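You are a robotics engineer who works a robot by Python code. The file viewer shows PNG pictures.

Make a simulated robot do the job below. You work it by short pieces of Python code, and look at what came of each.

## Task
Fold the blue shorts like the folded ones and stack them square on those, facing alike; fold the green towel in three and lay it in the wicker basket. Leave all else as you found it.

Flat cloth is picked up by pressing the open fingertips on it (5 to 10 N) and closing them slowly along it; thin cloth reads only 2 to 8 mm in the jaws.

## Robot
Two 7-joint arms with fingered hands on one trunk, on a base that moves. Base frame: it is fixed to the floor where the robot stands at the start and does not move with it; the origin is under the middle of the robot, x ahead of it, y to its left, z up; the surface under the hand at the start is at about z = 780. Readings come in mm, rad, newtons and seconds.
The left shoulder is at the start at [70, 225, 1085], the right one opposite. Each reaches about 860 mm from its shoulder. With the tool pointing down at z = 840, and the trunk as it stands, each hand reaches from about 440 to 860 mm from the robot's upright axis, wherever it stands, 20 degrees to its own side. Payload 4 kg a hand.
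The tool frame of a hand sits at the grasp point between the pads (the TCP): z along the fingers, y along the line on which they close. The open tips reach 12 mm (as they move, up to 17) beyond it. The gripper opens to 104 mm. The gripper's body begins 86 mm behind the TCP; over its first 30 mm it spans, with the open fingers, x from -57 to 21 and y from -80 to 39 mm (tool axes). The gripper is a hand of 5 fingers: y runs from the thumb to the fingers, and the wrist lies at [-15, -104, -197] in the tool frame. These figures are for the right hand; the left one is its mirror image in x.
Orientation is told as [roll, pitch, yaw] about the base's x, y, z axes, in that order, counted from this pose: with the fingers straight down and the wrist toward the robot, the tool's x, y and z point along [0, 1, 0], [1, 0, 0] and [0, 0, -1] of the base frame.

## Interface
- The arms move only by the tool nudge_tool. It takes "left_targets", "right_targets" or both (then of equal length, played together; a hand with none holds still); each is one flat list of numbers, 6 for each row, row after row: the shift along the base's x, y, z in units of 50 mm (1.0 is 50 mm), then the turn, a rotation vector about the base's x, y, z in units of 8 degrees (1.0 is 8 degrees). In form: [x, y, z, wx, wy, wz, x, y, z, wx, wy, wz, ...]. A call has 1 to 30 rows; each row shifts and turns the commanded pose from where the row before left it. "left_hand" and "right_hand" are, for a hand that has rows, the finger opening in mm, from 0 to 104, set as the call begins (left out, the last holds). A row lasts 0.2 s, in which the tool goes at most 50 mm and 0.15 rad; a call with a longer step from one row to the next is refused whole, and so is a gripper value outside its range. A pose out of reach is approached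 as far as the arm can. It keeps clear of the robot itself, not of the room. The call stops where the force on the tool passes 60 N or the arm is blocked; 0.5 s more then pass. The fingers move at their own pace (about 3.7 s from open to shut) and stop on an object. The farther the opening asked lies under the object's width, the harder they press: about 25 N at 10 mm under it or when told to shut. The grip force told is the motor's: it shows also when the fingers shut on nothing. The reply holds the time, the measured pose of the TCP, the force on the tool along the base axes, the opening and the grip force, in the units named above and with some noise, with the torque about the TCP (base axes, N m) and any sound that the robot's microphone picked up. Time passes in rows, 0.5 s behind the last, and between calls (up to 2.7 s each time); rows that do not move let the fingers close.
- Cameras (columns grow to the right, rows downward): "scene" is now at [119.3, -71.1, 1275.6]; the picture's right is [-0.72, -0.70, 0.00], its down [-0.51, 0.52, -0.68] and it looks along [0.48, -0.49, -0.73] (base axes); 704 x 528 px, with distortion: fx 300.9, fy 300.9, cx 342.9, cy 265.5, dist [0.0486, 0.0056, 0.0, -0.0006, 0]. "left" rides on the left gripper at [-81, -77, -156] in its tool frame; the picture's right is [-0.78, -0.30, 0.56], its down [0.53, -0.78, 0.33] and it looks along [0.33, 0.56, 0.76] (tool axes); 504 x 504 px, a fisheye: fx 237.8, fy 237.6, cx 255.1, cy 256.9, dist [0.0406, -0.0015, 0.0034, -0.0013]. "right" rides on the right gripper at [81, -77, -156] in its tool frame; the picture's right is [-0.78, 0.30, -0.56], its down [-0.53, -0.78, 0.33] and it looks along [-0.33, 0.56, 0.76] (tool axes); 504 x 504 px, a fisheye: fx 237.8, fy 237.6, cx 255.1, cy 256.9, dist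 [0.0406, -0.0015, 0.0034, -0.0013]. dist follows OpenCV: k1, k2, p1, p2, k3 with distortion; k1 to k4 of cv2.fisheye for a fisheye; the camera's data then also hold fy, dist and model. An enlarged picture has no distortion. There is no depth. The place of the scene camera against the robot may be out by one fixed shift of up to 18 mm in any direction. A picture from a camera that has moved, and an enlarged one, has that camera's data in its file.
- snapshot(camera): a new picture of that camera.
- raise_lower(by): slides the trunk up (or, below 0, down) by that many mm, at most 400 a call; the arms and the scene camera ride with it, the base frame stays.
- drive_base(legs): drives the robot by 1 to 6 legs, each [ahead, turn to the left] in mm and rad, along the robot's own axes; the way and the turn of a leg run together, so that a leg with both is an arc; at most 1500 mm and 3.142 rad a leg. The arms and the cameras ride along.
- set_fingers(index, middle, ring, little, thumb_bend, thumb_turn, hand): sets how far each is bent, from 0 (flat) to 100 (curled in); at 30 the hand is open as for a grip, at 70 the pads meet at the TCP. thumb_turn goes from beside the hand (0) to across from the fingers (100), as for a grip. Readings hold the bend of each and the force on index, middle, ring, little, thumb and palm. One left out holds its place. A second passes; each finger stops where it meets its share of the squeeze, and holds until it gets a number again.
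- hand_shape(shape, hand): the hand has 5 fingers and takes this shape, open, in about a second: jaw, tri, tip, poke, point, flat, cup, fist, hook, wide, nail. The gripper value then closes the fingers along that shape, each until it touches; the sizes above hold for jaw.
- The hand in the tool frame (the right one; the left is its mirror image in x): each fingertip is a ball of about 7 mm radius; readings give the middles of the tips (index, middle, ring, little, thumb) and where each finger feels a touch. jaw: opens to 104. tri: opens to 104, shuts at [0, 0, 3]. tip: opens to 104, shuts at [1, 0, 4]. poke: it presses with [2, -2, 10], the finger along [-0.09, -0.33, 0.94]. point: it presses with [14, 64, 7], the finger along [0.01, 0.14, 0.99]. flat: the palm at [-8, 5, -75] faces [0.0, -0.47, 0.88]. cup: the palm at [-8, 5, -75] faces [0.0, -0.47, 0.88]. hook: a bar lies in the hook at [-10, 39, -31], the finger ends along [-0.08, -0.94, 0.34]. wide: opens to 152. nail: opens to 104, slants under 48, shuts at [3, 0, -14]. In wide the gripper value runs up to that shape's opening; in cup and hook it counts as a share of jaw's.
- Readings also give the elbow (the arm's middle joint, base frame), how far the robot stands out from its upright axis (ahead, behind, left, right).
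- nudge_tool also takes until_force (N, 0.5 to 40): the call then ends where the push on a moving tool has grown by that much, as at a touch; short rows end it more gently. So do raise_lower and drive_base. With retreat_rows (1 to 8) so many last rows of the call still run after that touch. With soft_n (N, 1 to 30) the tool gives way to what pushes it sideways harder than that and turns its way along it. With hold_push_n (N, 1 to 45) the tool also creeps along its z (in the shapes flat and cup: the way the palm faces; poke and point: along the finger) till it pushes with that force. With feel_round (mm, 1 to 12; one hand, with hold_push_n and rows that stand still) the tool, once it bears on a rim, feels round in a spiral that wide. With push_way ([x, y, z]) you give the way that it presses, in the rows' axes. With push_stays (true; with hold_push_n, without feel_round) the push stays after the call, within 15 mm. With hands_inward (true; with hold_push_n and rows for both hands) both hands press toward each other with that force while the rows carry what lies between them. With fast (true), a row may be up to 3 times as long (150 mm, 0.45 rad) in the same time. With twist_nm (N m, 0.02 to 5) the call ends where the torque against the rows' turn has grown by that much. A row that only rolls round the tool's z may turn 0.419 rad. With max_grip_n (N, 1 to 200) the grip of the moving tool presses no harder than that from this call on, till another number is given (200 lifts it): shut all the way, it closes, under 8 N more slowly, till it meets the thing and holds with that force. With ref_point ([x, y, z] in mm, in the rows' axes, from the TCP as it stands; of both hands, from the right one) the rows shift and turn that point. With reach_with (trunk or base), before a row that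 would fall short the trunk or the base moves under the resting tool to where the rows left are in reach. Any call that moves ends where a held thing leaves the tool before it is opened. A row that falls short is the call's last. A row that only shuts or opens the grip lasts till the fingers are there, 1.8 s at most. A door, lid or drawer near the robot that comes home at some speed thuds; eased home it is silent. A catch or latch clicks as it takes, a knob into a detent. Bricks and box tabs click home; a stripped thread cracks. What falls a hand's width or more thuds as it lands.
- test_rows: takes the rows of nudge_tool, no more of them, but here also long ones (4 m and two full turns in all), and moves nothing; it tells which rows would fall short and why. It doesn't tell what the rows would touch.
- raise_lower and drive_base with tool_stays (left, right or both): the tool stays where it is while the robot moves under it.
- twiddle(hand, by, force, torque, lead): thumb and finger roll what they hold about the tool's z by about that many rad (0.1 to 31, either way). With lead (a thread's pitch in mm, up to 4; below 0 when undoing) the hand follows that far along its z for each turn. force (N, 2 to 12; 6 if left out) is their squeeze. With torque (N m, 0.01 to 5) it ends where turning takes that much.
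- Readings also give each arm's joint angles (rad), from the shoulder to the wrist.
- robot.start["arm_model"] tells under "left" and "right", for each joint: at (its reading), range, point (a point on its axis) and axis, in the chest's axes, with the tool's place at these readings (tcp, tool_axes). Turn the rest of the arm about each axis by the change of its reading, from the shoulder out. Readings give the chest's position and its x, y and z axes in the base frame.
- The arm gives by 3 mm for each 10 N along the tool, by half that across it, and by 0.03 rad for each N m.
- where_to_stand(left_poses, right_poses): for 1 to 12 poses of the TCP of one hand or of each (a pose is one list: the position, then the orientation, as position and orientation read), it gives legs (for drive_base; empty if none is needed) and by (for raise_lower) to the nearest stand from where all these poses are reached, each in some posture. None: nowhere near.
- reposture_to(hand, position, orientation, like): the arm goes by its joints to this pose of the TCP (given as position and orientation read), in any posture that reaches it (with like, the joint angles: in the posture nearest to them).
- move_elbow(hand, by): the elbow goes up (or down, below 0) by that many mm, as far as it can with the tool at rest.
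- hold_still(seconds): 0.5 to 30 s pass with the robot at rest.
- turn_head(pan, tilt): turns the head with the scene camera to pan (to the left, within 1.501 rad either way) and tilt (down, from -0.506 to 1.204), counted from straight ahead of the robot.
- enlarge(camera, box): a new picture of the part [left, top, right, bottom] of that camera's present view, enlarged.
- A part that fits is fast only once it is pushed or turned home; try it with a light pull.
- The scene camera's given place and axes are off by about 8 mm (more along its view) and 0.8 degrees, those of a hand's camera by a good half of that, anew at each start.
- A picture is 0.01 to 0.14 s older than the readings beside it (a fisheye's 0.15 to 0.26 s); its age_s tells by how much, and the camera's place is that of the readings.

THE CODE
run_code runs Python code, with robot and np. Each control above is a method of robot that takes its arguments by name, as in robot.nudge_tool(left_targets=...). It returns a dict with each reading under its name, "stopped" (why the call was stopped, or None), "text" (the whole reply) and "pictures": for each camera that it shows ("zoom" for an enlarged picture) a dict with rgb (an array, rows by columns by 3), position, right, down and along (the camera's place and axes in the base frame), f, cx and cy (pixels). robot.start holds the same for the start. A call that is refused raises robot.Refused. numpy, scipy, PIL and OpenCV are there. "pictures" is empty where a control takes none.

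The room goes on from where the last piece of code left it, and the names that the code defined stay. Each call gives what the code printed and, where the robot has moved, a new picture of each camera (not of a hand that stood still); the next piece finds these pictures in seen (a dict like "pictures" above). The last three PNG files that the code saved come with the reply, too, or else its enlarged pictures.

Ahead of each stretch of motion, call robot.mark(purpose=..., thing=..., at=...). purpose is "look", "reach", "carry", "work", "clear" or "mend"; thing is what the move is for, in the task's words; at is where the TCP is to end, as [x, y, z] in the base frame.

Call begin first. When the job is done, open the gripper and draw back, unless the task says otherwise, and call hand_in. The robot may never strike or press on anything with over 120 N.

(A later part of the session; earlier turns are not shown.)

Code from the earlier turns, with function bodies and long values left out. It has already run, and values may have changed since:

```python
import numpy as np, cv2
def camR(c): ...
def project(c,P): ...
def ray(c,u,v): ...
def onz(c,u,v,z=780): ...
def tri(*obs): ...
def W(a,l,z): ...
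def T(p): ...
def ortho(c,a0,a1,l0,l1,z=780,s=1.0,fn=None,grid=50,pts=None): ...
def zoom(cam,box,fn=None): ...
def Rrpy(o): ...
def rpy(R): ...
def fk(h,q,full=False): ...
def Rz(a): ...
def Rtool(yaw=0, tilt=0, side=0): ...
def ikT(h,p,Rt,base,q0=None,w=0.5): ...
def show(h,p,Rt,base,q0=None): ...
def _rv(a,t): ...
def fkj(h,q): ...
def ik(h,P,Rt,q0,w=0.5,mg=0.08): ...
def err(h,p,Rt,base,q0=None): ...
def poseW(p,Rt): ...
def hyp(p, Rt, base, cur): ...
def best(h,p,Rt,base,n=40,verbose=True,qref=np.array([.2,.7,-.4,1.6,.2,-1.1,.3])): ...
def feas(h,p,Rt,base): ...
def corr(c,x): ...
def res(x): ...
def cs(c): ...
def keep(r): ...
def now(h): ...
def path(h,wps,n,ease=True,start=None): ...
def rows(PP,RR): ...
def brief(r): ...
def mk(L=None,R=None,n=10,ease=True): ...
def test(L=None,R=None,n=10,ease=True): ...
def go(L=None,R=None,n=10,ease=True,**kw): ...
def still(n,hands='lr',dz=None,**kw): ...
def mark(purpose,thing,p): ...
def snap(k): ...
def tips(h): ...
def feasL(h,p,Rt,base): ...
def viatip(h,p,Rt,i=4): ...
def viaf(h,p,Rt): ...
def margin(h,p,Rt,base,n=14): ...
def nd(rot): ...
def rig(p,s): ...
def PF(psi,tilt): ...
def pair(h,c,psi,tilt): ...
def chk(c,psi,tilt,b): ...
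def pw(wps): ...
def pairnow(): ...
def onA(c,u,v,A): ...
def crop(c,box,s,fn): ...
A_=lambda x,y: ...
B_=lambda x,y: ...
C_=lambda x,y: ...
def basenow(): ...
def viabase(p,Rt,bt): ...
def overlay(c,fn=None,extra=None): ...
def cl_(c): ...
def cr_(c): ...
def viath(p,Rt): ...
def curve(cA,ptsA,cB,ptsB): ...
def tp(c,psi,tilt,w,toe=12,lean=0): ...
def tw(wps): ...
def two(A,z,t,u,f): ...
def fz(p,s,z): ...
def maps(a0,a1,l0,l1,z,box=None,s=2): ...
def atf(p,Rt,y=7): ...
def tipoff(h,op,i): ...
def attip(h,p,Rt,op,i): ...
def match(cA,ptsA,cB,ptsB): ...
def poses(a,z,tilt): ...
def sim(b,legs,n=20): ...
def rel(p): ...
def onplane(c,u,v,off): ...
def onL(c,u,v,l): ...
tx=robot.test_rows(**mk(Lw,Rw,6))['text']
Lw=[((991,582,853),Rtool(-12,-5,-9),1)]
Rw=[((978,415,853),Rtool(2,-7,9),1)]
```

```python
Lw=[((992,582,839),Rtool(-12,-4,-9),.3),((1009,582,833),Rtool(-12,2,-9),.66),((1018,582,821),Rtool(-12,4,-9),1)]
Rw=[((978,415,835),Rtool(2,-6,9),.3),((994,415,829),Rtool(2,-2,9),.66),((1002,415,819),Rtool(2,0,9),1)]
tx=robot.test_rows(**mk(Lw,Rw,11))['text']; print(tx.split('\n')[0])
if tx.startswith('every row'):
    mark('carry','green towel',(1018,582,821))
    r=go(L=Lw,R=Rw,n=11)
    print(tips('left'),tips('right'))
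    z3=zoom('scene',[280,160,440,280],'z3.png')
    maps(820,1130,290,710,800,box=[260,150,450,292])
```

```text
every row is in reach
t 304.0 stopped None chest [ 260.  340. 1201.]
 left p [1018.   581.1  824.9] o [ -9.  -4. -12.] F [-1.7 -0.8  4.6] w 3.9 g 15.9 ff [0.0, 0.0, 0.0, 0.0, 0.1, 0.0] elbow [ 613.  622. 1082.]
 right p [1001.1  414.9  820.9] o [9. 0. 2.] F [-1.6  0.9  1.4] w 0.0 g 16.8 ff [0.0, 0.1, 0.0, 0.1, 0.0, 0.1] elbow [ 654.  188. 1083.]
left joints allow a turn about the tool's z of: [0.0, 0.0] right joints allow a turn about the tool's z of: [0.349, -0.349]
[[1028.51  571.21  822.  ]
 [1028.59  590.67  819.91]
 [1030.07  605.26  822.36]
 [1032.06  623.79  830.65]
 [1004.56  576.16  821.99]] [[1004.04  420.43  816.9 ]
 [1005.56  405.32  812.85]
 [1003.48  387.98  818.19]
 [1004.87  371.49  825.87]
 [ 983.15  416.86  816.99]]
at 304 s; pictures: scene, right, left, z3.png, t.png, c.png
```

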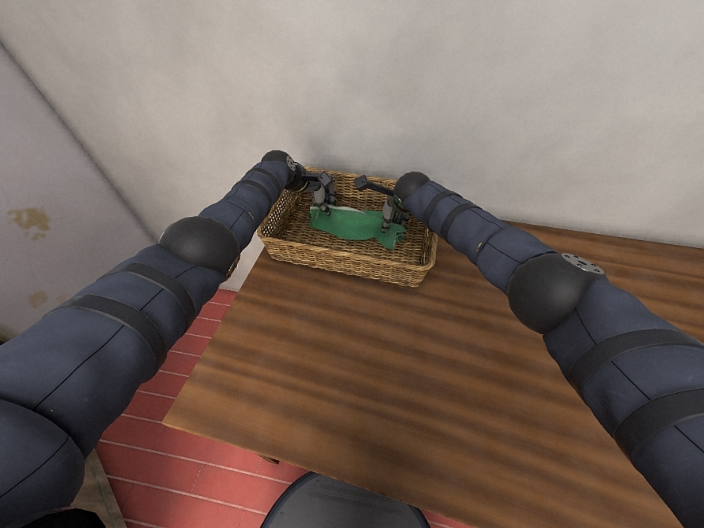

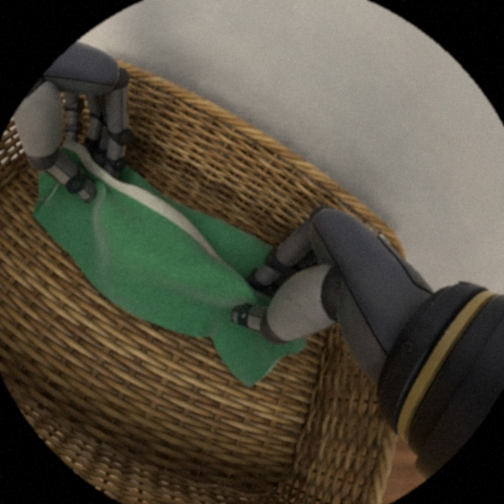

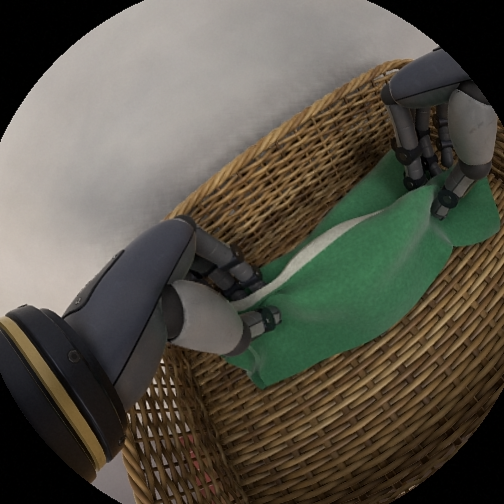

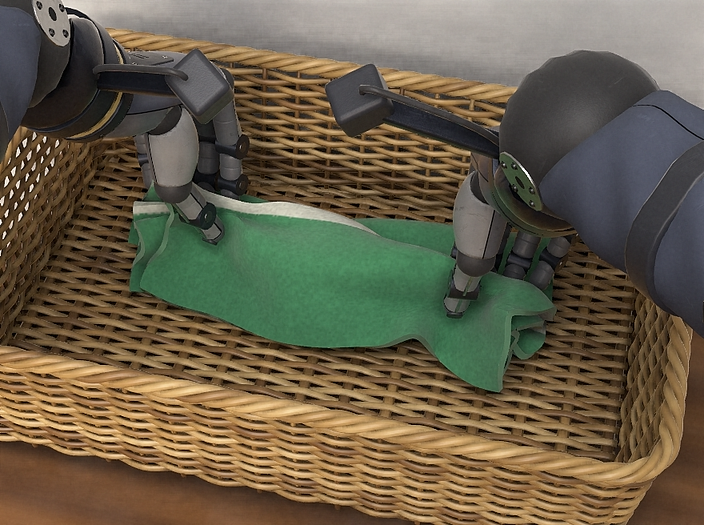

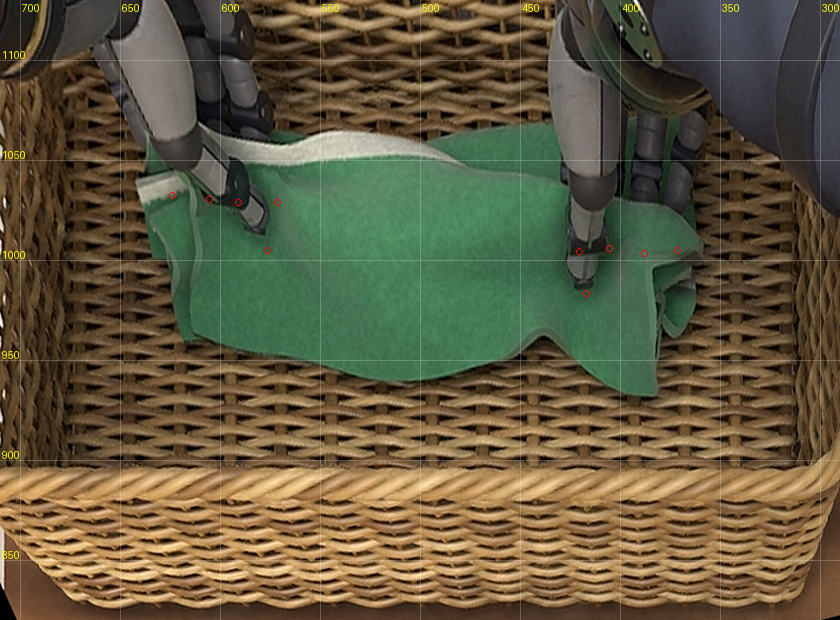

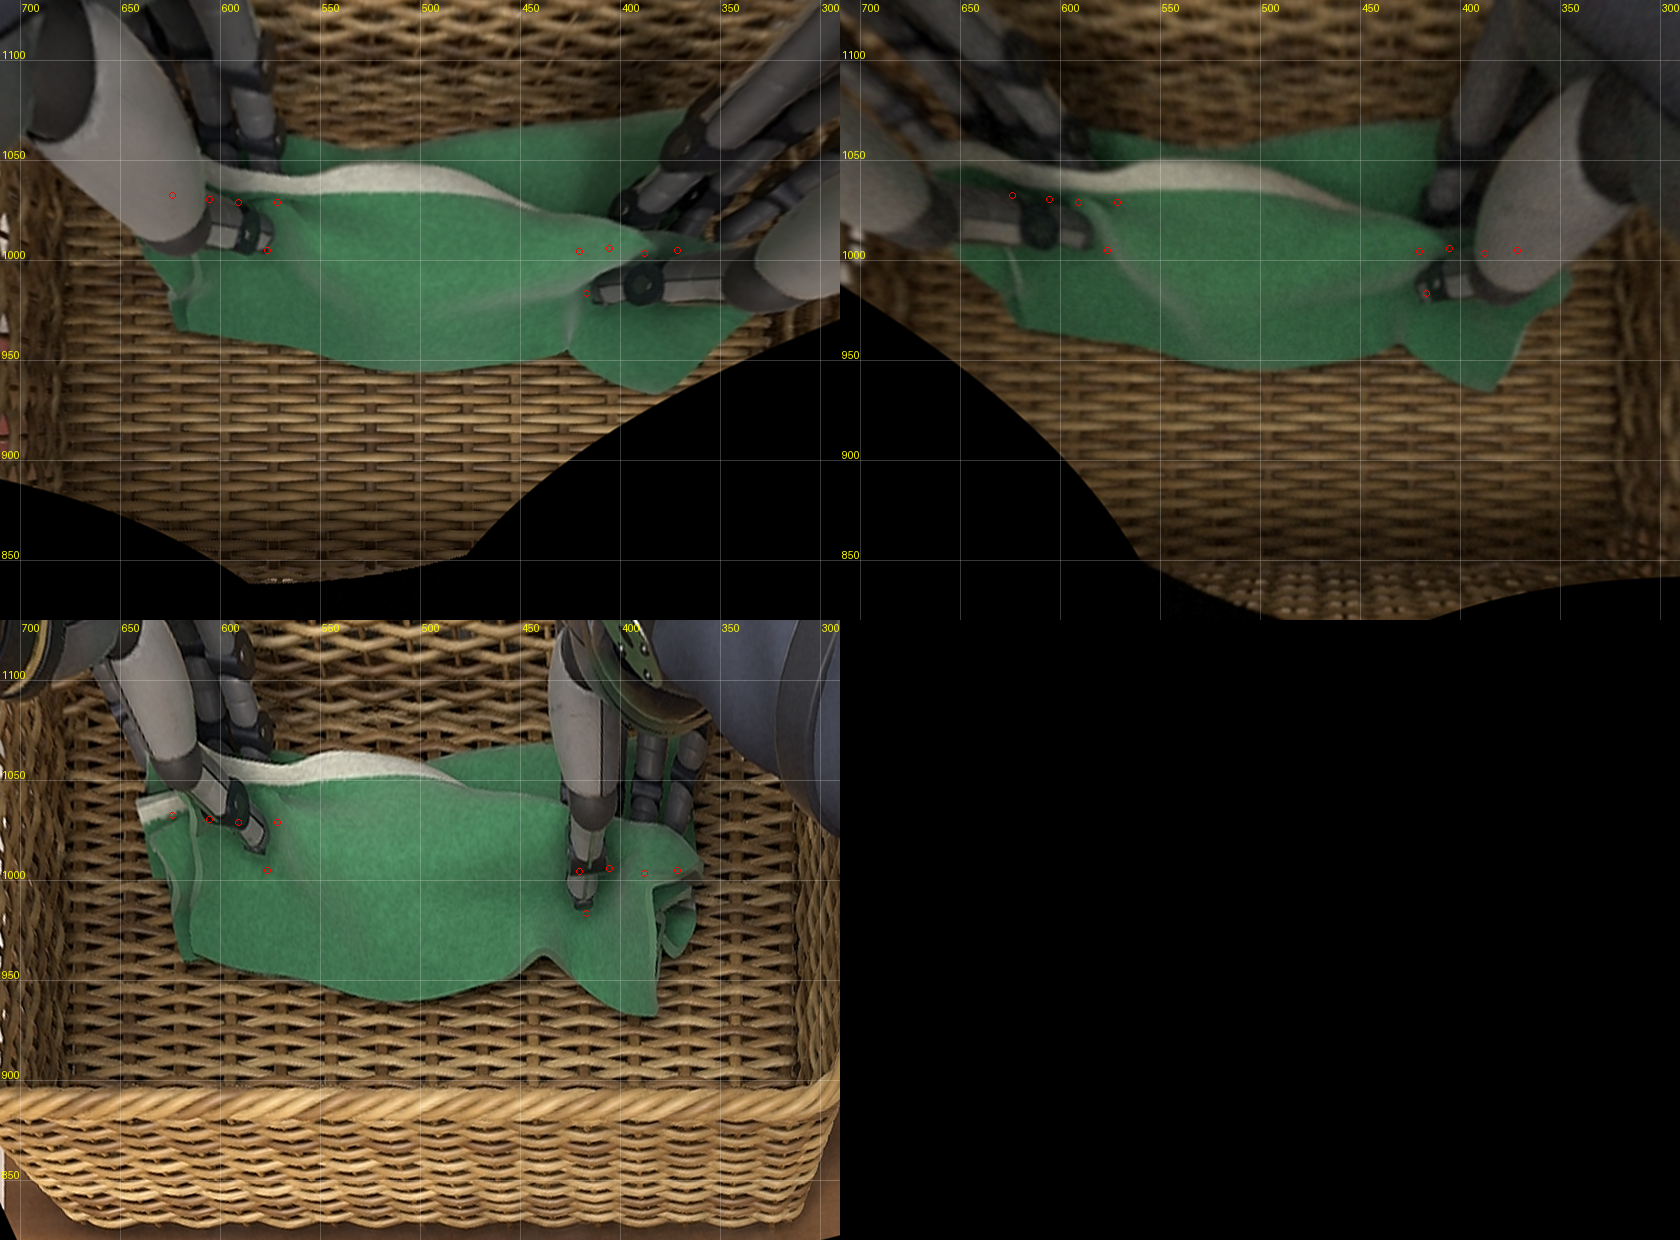

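```python
RLo=Rtool(-9,7,-9); RRo=Rtool(5,7,9)
pLo=attip('left',(952,587,816),RLo,76,4); pRo=attip('right',(936,410,815),RRo,76,4)
print(np.round(pLo),[np.round(np.array(pLo)+RLo@tipoff('left',76,i)) for i in range(5)])
print(np.round(pRo),[np.round(np.array(pRo)+RRo@tipoff('right',76,i)) for i in range(5)])
Lw=[((1014,582,825.5),Rtool(-11,6,-9),.15),(pLo,RLo,1)]
Rw=[((998,414.5,822),Rtool(3,4,9),.15),(pRo,RRo,1)]
mark('work','green towel',pLo)
r=go(L=Lw,R=Rw,n=14,ease=False,left_hand=76,right_hand=76)
print(tips('left'),tips('right'))
z3=zoom('scene',[280,160,440,280],'z3.png')
maps(820,1130,290,710,803,box=[260,150,450,292])
```

```text
[997. 580. 824.] [array([1040.,  567.,  827.]), array([1043.,  583.,  824.]), array([1047.,  600.,  825.]), array([1046.,  618.,  839.]), array([952., 587., 816.])]
[981. 414. 823.] [array([1025.,  424.,  826.]), array([1027.,  407.,  823.]), array([1030.,  390.,  824.]), array([1028.,  373.,  838.]), array([936., 410., 815.])]
t 307.2 stopped None chest [ 261.  340. 1201.]
 left p [996.6 581.2 819.6] o [-9. -7. -9.] F [0.1 0.7 1. ] w 75.2 g 0.0 ff [0.0, 0.0, 0.1, 0.0, 0.1, 0.0] elbow [ 569.  658. 1017.]
 right p [982.9 413.7 820.6] o [ 9. -7.  5.] F [ 0.5 -1.6  0.8] w 76.1 g 0.0 ff [0.0, 0.1, 0.0, 0.0, 0.0, 0.1] elbow [ 653.  135. 1064.]
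left joints allow a turn about the tool's z of: [0.349, -1.222] right joints allow a turn about the tool's z of: [0.873, -0.524]
[[1040.49  567.72  821.95]
 [1043.34  584.1   819.53]
 [1046.81  600.35  820.24]
 [1045.23  616.88  831.05]
 [ 950.52  588.73  811.15]] [[1027.53  423.29  823.4 ]
 [1028.94  408.01  820.6 ]
 [1030.62  391.16  821.44]
 [1027.5   373.07  832.35]
 [ 937.64  410.37  812.46]]
at 307 s; pictures: scene, right, left, z3.png, t.png, c.png
```

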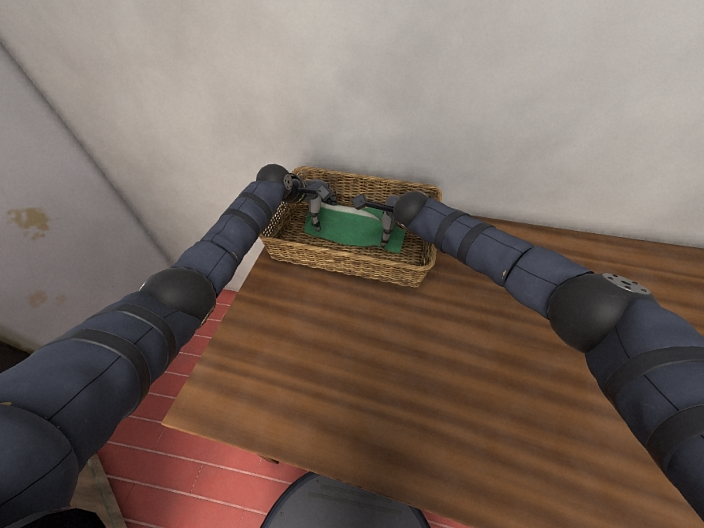

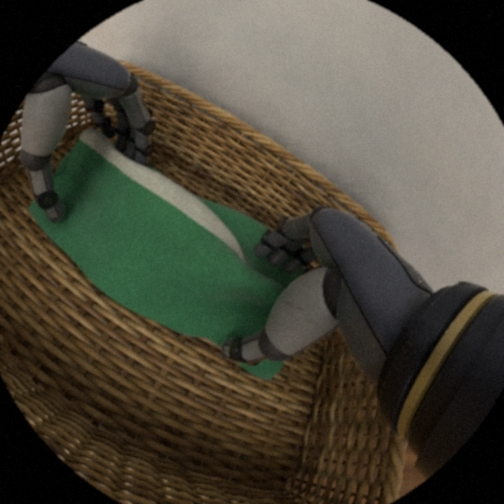

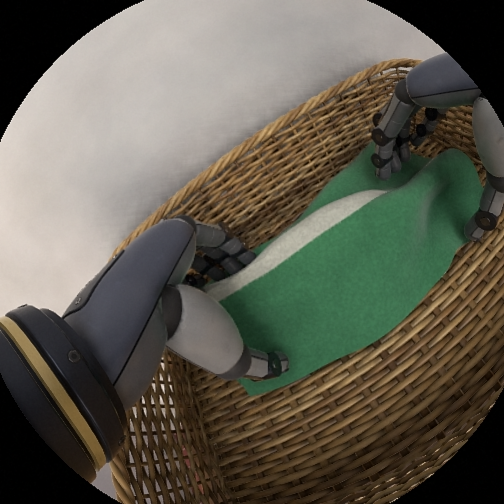

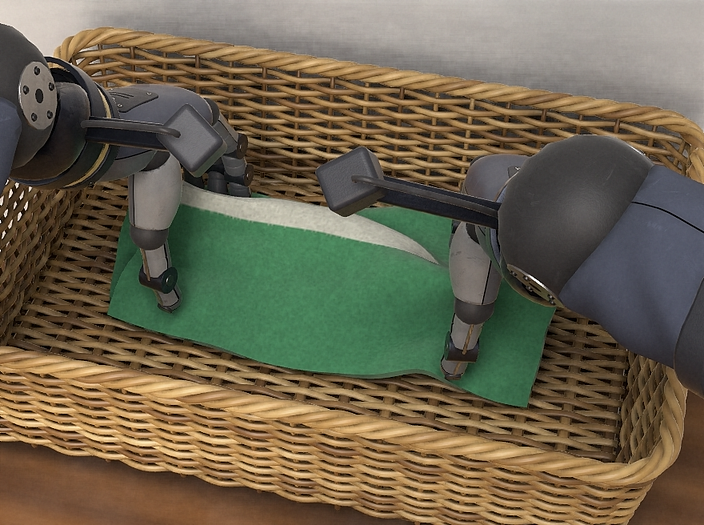

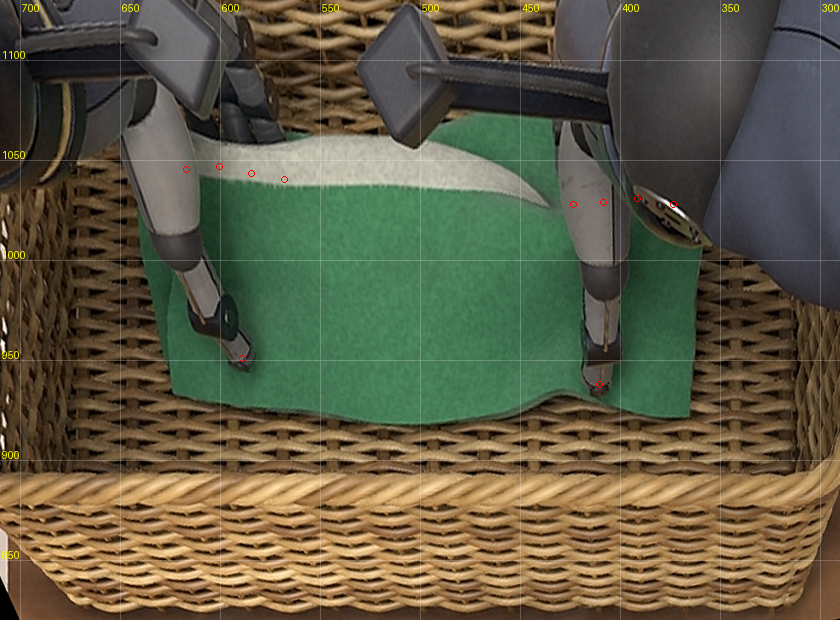

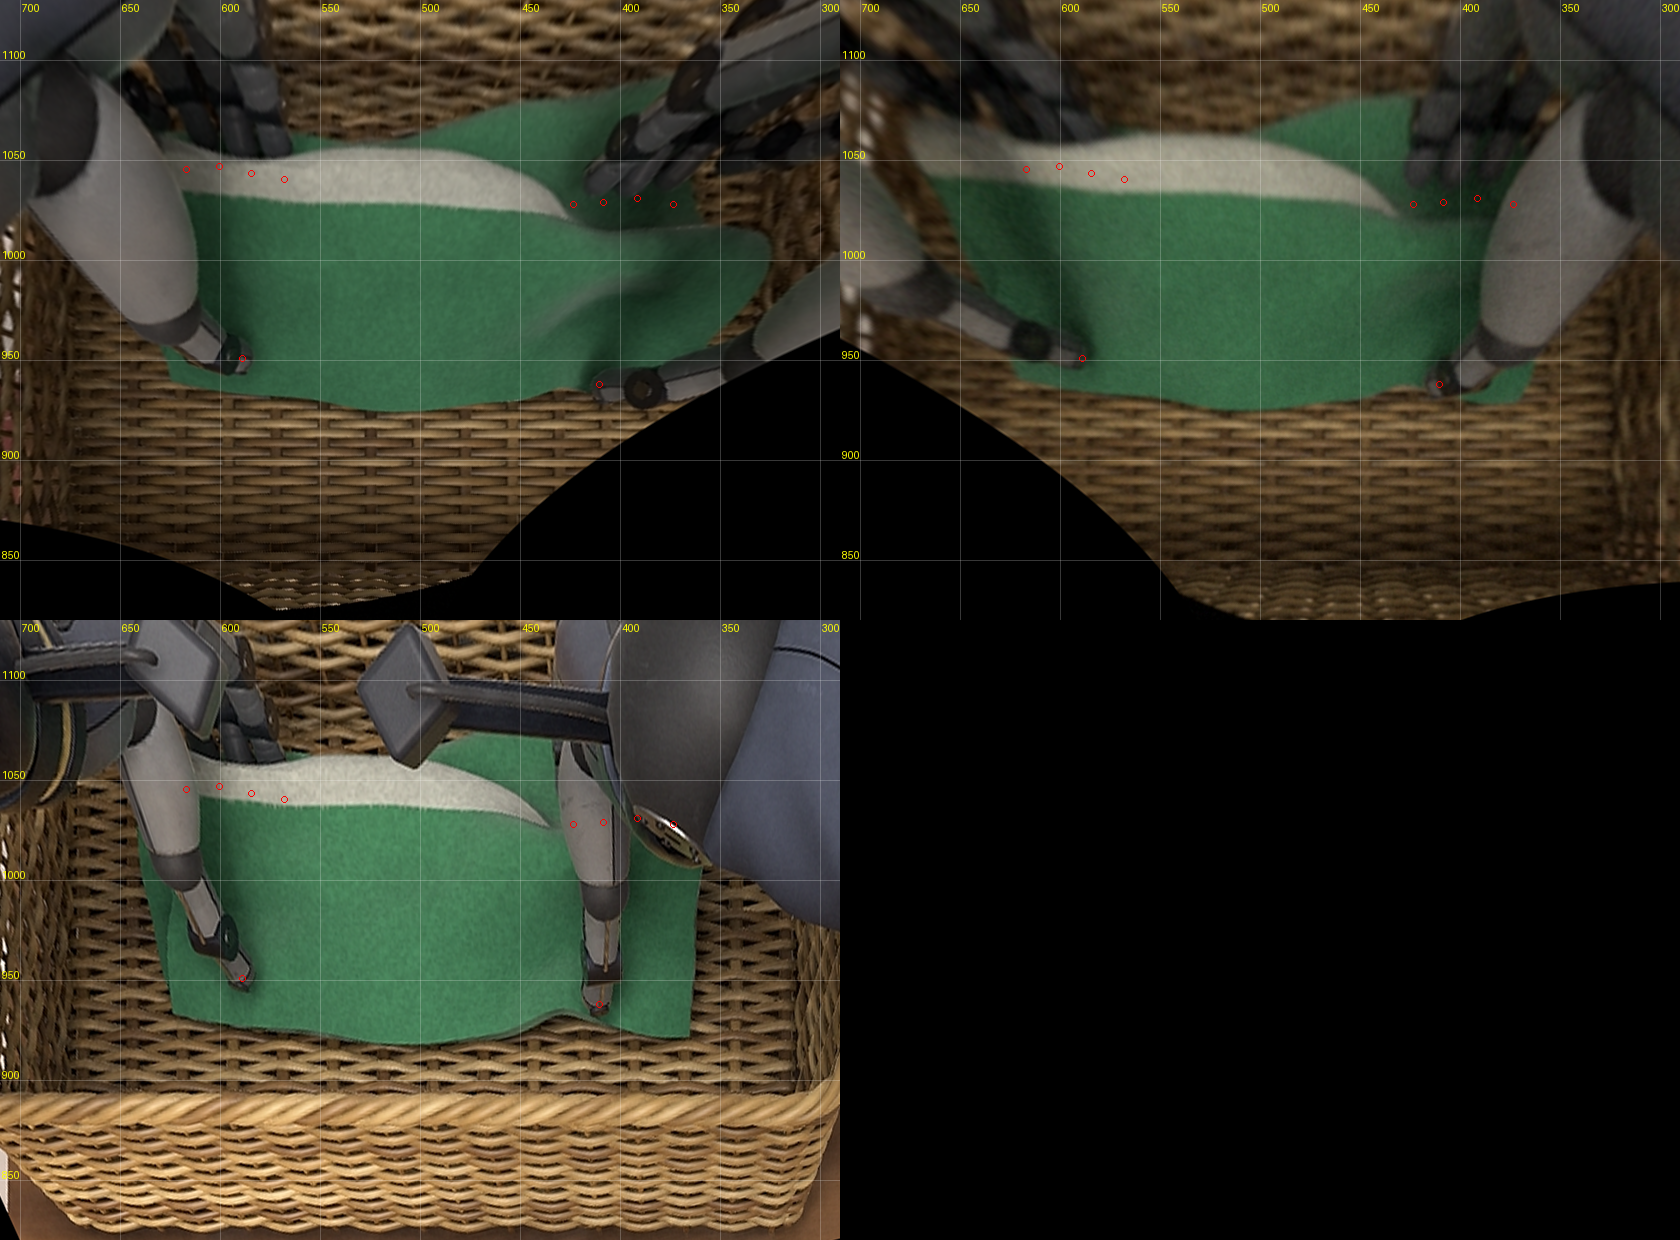

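```python
RLd=Rtool(-9,15,-9); RRd=Rtool(7,15,9); RLe=Rtool(-9,13,-9); RRe=Rtool(7,13,9)
Lw=[(attip('left',(954,592,815),RLd,104,4),RLd,.3),(attip('left',(952,592,807.5),RLd,104,4),RLd,.45),(attip('left',(903,594,807.5),RLe,104,4),RLe,1)]
Rw=[(attip('right',(966,405,821),RRd,104,4),RRd,.3),(attip('right',(964,405,807.5),RRd,104,4),RRd,.45),(attip('right',(913,403,807.5),RRe,104,4),RRe,1)]
for h,wpp,sg in (('left',Lw,-1),('right',Rw,1)):
    p,Rt,u=wpp[-1]; print([np.round(np.array(p)+Rt@np.array(v)*1) for v in ([0,-68,-50],[0,-80,-86],[0,-80,-116],[-15*sg,-104,-197],[81*sg,-77,-156],[-57*sg,-40,-86])])
tx=robot.test_rows(**mk(Lw,Rw,19))['text']; print(tx.split('\n')[0])
if tx.startswith('every row'):
    mark('work','green towel',Lw[-1][0])
    r=go(L=Lw,R=Rw,n=19,ease=False,left_hand=104,right_hand=104)
    print(tips('left'),tips('right'))
    z3=zoom('scene',[280,160,440,280],'z3.png')
    maps(820,1130,290,710,803,box=[260,150,450,292])
```

```text
[array([885., 605., 856.]), array([867., 614., 888.]), array([861., 619., 917.]), array([825., 653., 987.]), array([841., 548., 968.]), array([916., 663., 888.])]
[array([895., 393., 856.]), array([876., 385., 888.]), array([870., 379., 917.]), array([833., 347., 987.]), array([852., 451., 968.]), array([923., 334., 888.])]
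every row is in reach
t 311.8 stopped None chest [ 261.  340. 1200.]
 left p [960.4 585.3 823. ] o [ -9. -13.  -9.] F [1.2 2.6 1.2] w 104.0 g 0.1 ff [0.1, 0.0, 0.1, 0.0, 0.0, 0.1] elbow [517. 693. 974.]
 right p [970.5 409.3 823.5] o [  9. -13.   7.] F [ 0.2 -0.2  0.6] w 101.0 g 0.0 ff [0.0, 0.0, 0.0, 0.0, 0.0, 0.0] elbow [ 647.  105. 1052.]
left joints allow a turn about the tool's z of: [0.873, -1.92] right joints allow a turn about the tool's z of: [1.047, -0.524]
[[1017.2   569.18  834.27]
 [1020.81  586.26  830.  ]
 [1022.02  602.39  831.87]
 [1017.96  622.15  845.89]
 [ 902.52  593.92  808.08]] [[1024.74  422.51  833.98]
 [1030.61  406.82  831.68]
 [1032.82  389.02  832.48]
 [1028.33  370.99  848.65]
 [ 913.82  402.36  808.17]]
at 312 s; pictures: scene, right, left, z3.png, t.png, c.png
```

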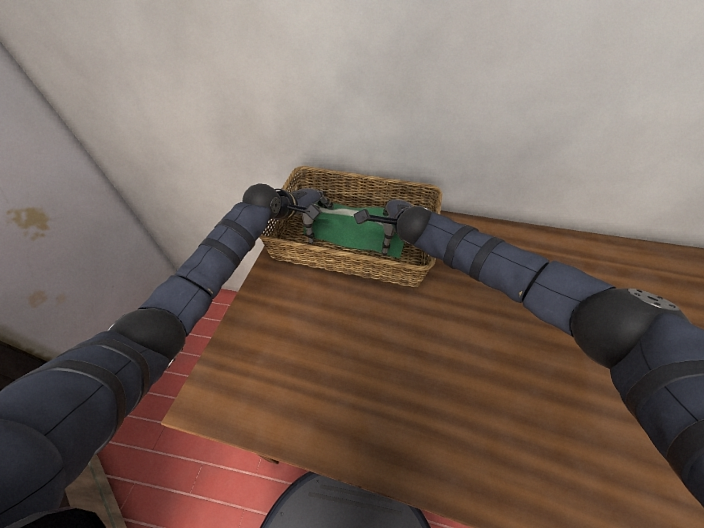

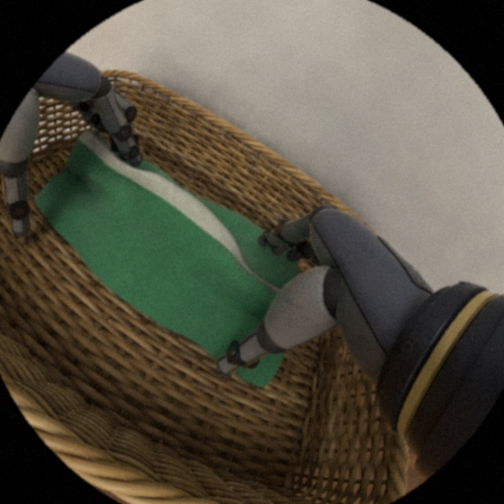

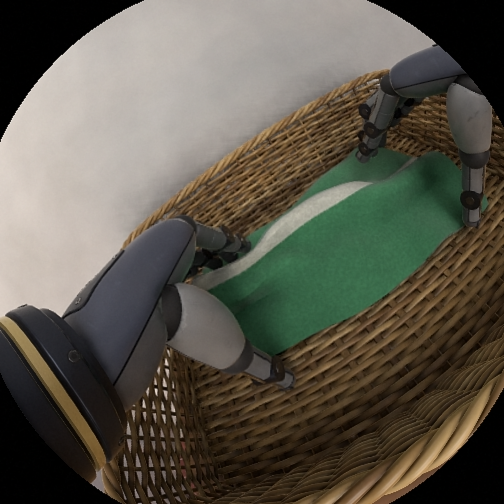

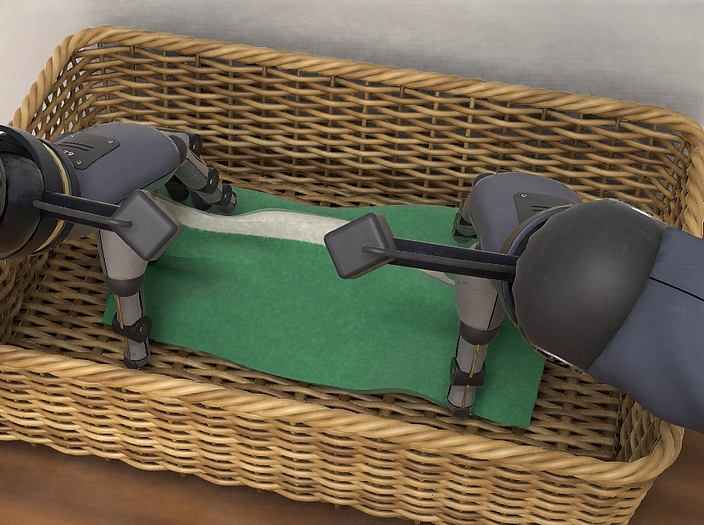

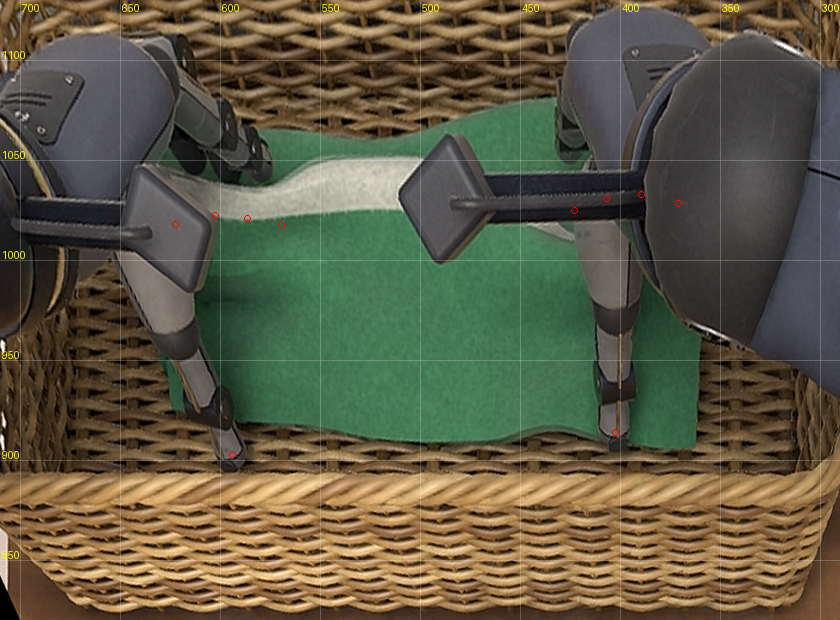

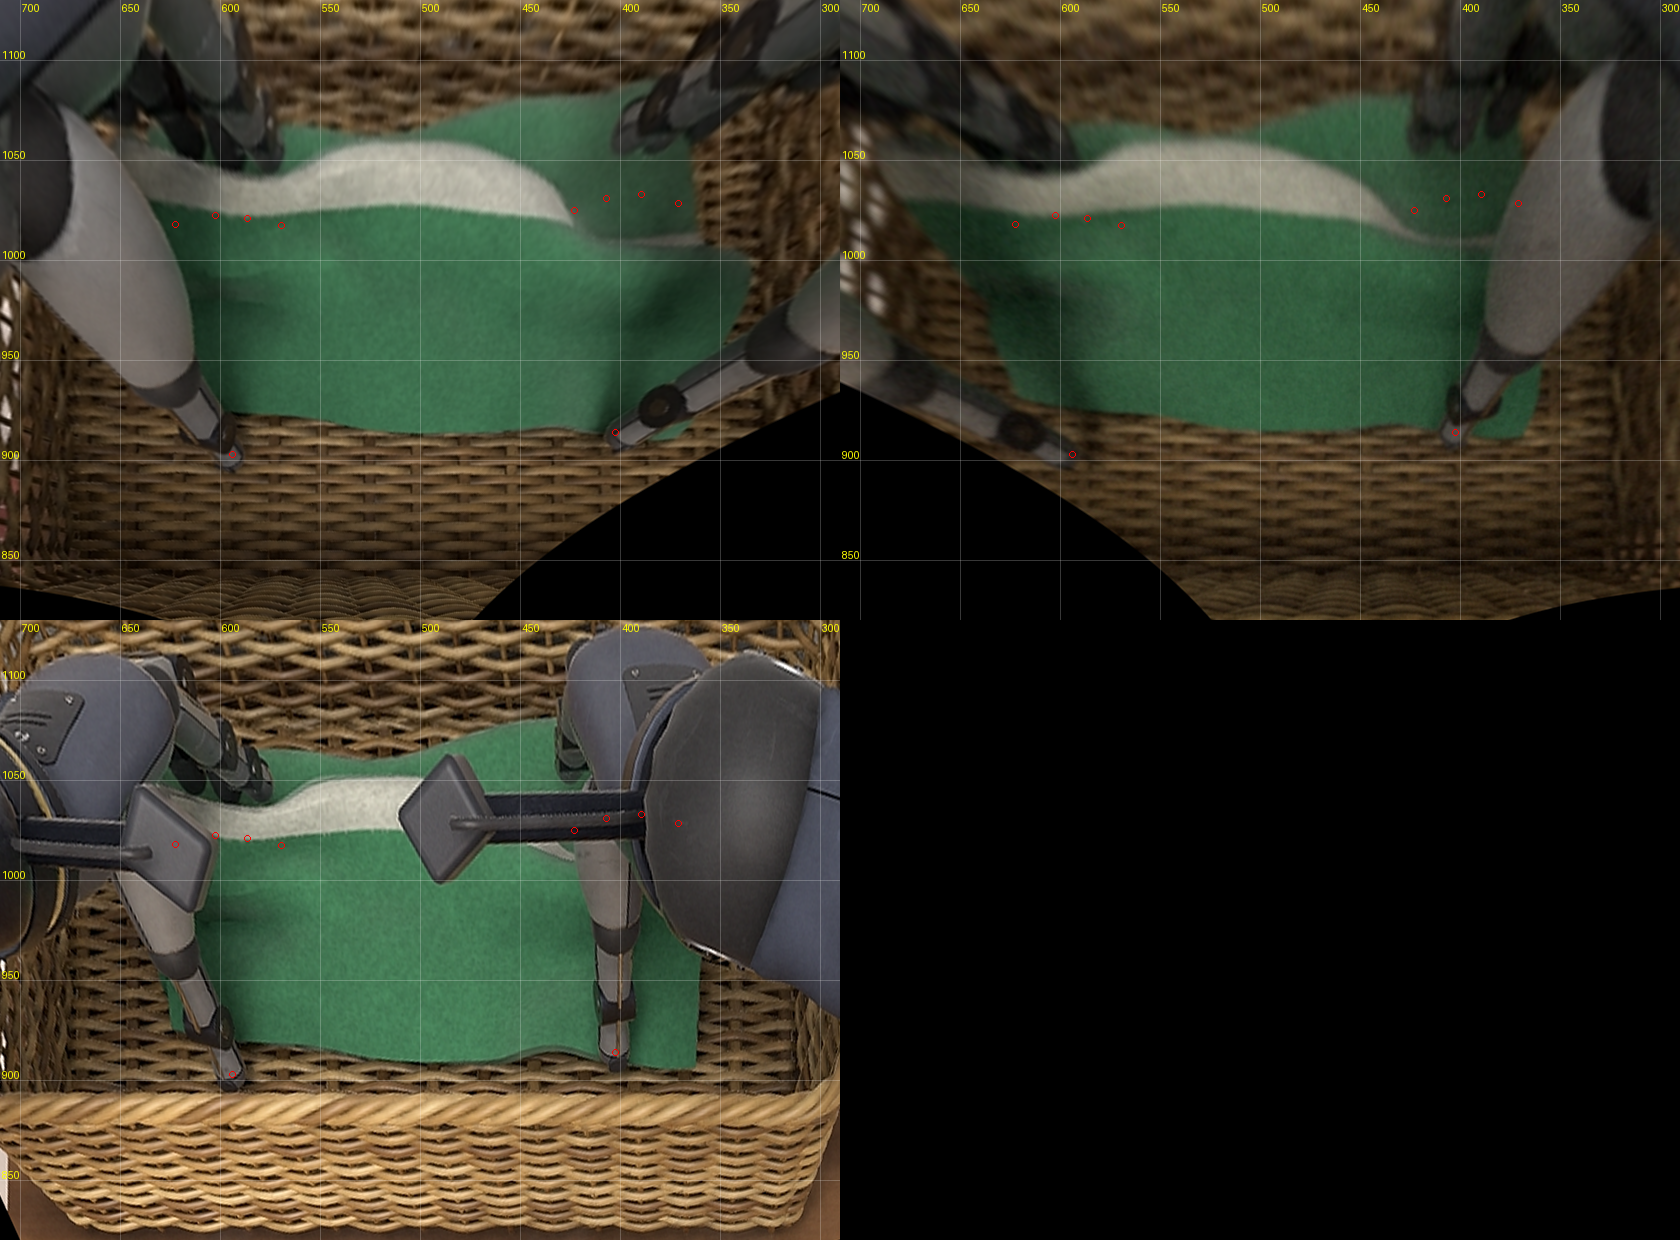

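```python
RLd=Rtool(-9,17,-9); RRd=Rtool(7,16,9)
Lw=[(attip('left',(915,594,818),RLd,104,4),RLd,.3),(attip('left',(955,592,819),RLd,104,4),RLd,.75),(attip('left',(956,592,809),RLd,104,4),RLd,1)]
Rw=[(attip('right',(922,403,818),RRd,104,4),RRd,.3),(attip('right',(960,405,820),RRd,104,4),RRd,.75),(attip('right',(961,405,809),RRd,104,4),RRd,1)]
mark('work','green towel',Lw[-1][0])
r=go(L=Lw,R=Rw,n=8)
r=still(6,dz=[-2,-2],hold_push_n=3.5)
print(tips('left'),tips('right'))
maps(820,1130,290,710,803,box=[260,150,450,292])
```

```text
t 313.9 stopped None chest [ 261.  340. 1200.]
 left p [1012.7  583.9  828.9] o [ -9. -17.  -9.] F [0.8 0.3 0.1] w 104.0 g 0.1 ff [0.0, 0.1, 0.1, 0.0, 0.1, 0.0] elbow [ 556.  667. 1002.]
 right p [1017.7  412.   827.8] o [  9. -16.   7.] F [1.1 1.4 1.1] w 101.0 g 0.1 ff [0.0, 0.1, 0.0, 0.1, 0.1, 0.0] elbow [ 651.  141. 1059.]
left joints allow a turn about the tool's z of: [0.349, -1.571] right joints allow a turn about the tool's z of: [0.698, -0.349]
t 315.4 stopped None chest [ 261.  340. 1200.]
 left p [1012.8  583.3  822.2] o [ -9. -17.  -9.] F [-0.5  0.5  3.6] w 104.0 g 0.1 ff [0.0, 0.0, 0.1, 0.0, 0.1, 0.0] elbow [ 556.  664. 1002.]
 right p [1017.8  412.   823.1] o [  9. -16.   7.] F [-0.9  1.   3.2] w 103.0 g 0.2 ff [0.1, 0.0, 0.1, 0.0, 0.1, 0.0] elbow [ 650.  145. 1058.]
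left joints allow a turn about the tool's z of: [0.349, -1.396] right joints allow a turn about the tool's z of: [0.698, -0.349]
[[1068.53  567.07  837.65]
 [1072.52  584.09  833.46]
 [1073.68  600.23  835.24]
 [1068.74  620.16  848.72]
 [ 957.34  591.75  803.5 ]] [[1071.6   424.7   836.22]
 [1077.46  408.99  833.99]
 [1079.5   391.18  834.66]
 [1074.16  372.98  850.38]
 [ 960.98  405.16  805.09]]
at 315 s; pictures: scene, right, left, t.png, c.png
```

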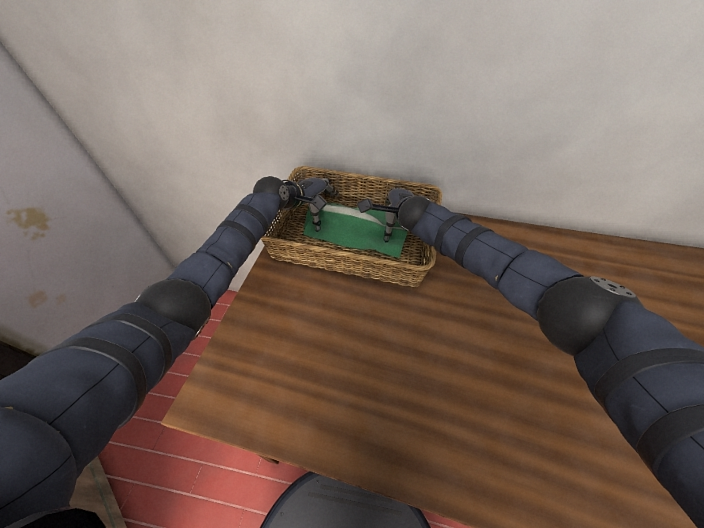

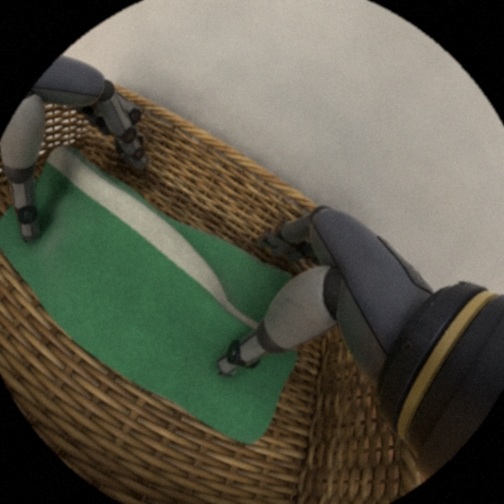

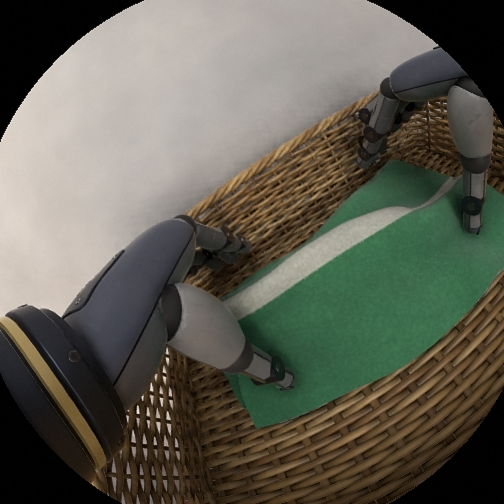

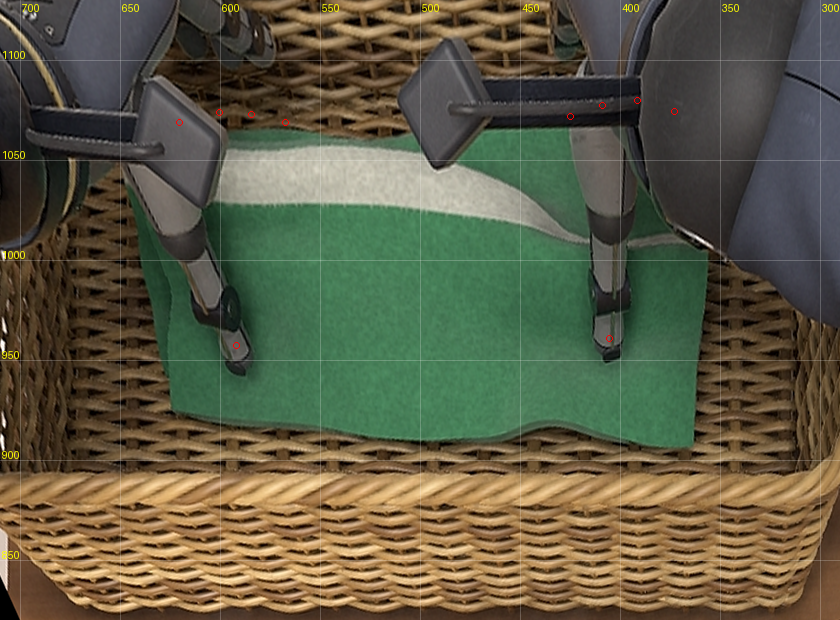

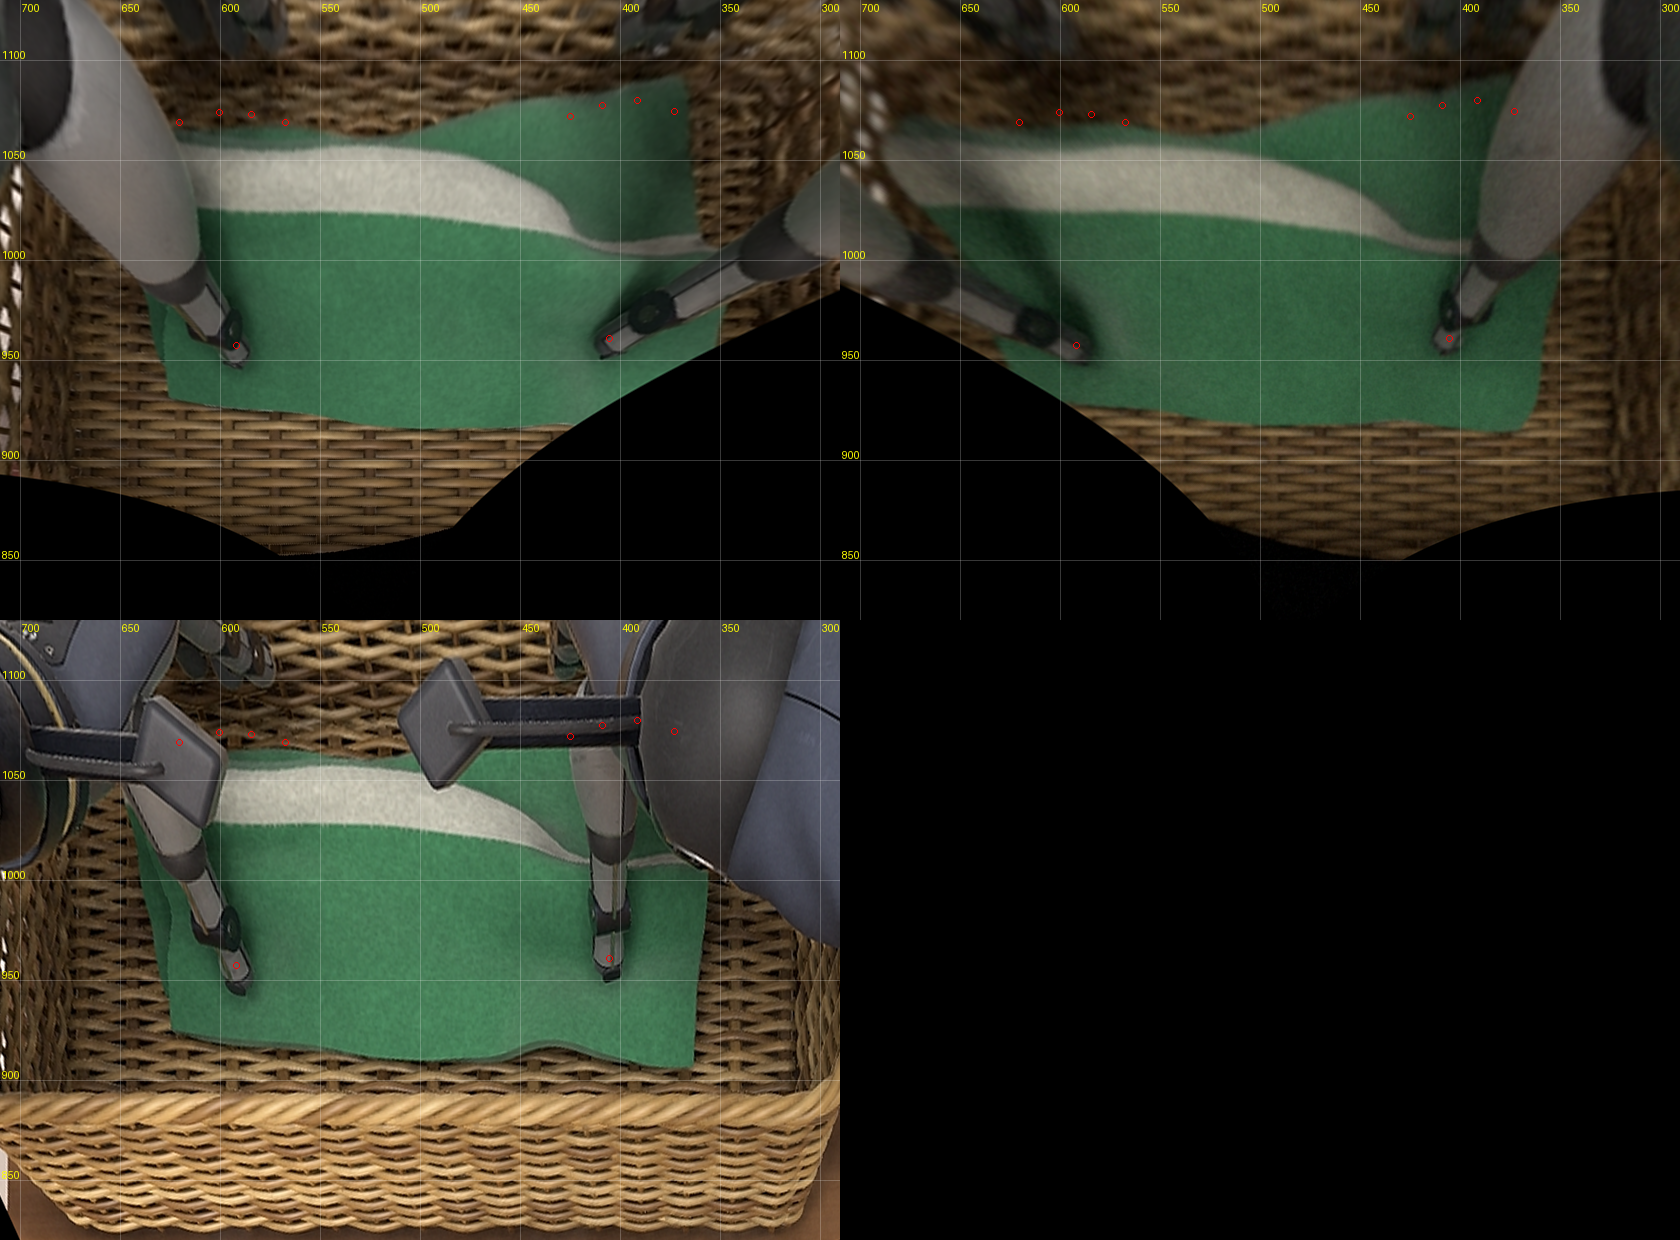

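```python
pl0,Rl0=now('left'); pr0,Rr0=now('right')
mark('work','green towel',tuple(pl0+[-46,2,0]))
r=go(L=[(tuple(pl0+[-26,1,0.3]),Rl0)],R=[(tuple(pr0+[-19,-1,0.3]),Rr0)],n=6)
print(tips('left'),tips('right'))
maps(820,1130,290,710,803,box=[260,150,450,292])
```

```text
t 317.1 stopped None chest [ 261.  340. 1200.]
 left p [986.9 584.1 822. ] o [ -9. -17.  -9.] F [ 1.8 -0.9  2.7] w 104.0 g 0.0 ff [0.1, 0.0, 0.0, 0.0, 0.0, 0.0] elbow [530. 681. 981.]
 right p [999.  411.  823.1] o [  9. -16.   7.] F [-0.3 -0.   2.9] w 97.8 g 0.0 ff [0.0, 0.0, 0.0, 0.0, 0.0, 0.0] elbow [ 647.  125. 1050.]
left joints allow a turn about the tool's z of: [0.698, -1.745] right joints allow a turn about the tool's z of: [0.873, -0.349]
[[1042.63  567.87  837.51]
 [1046.63  584.89  833.32]
 [1047.79  601.03  835.1 ]
 [1042.84  620.97  848.57]
 [ 931.48  592.55  803.25]] [[1052.74  423.6   836.33]
 [1058.57  407.88  834.11]
 [1060.58  390.06  834.78]
 [1055.17  371.87  850.48]
 [ 942.14  404.29  804.97]]
at 320 s; pictures: scene, right, left, t.png, c.png
```

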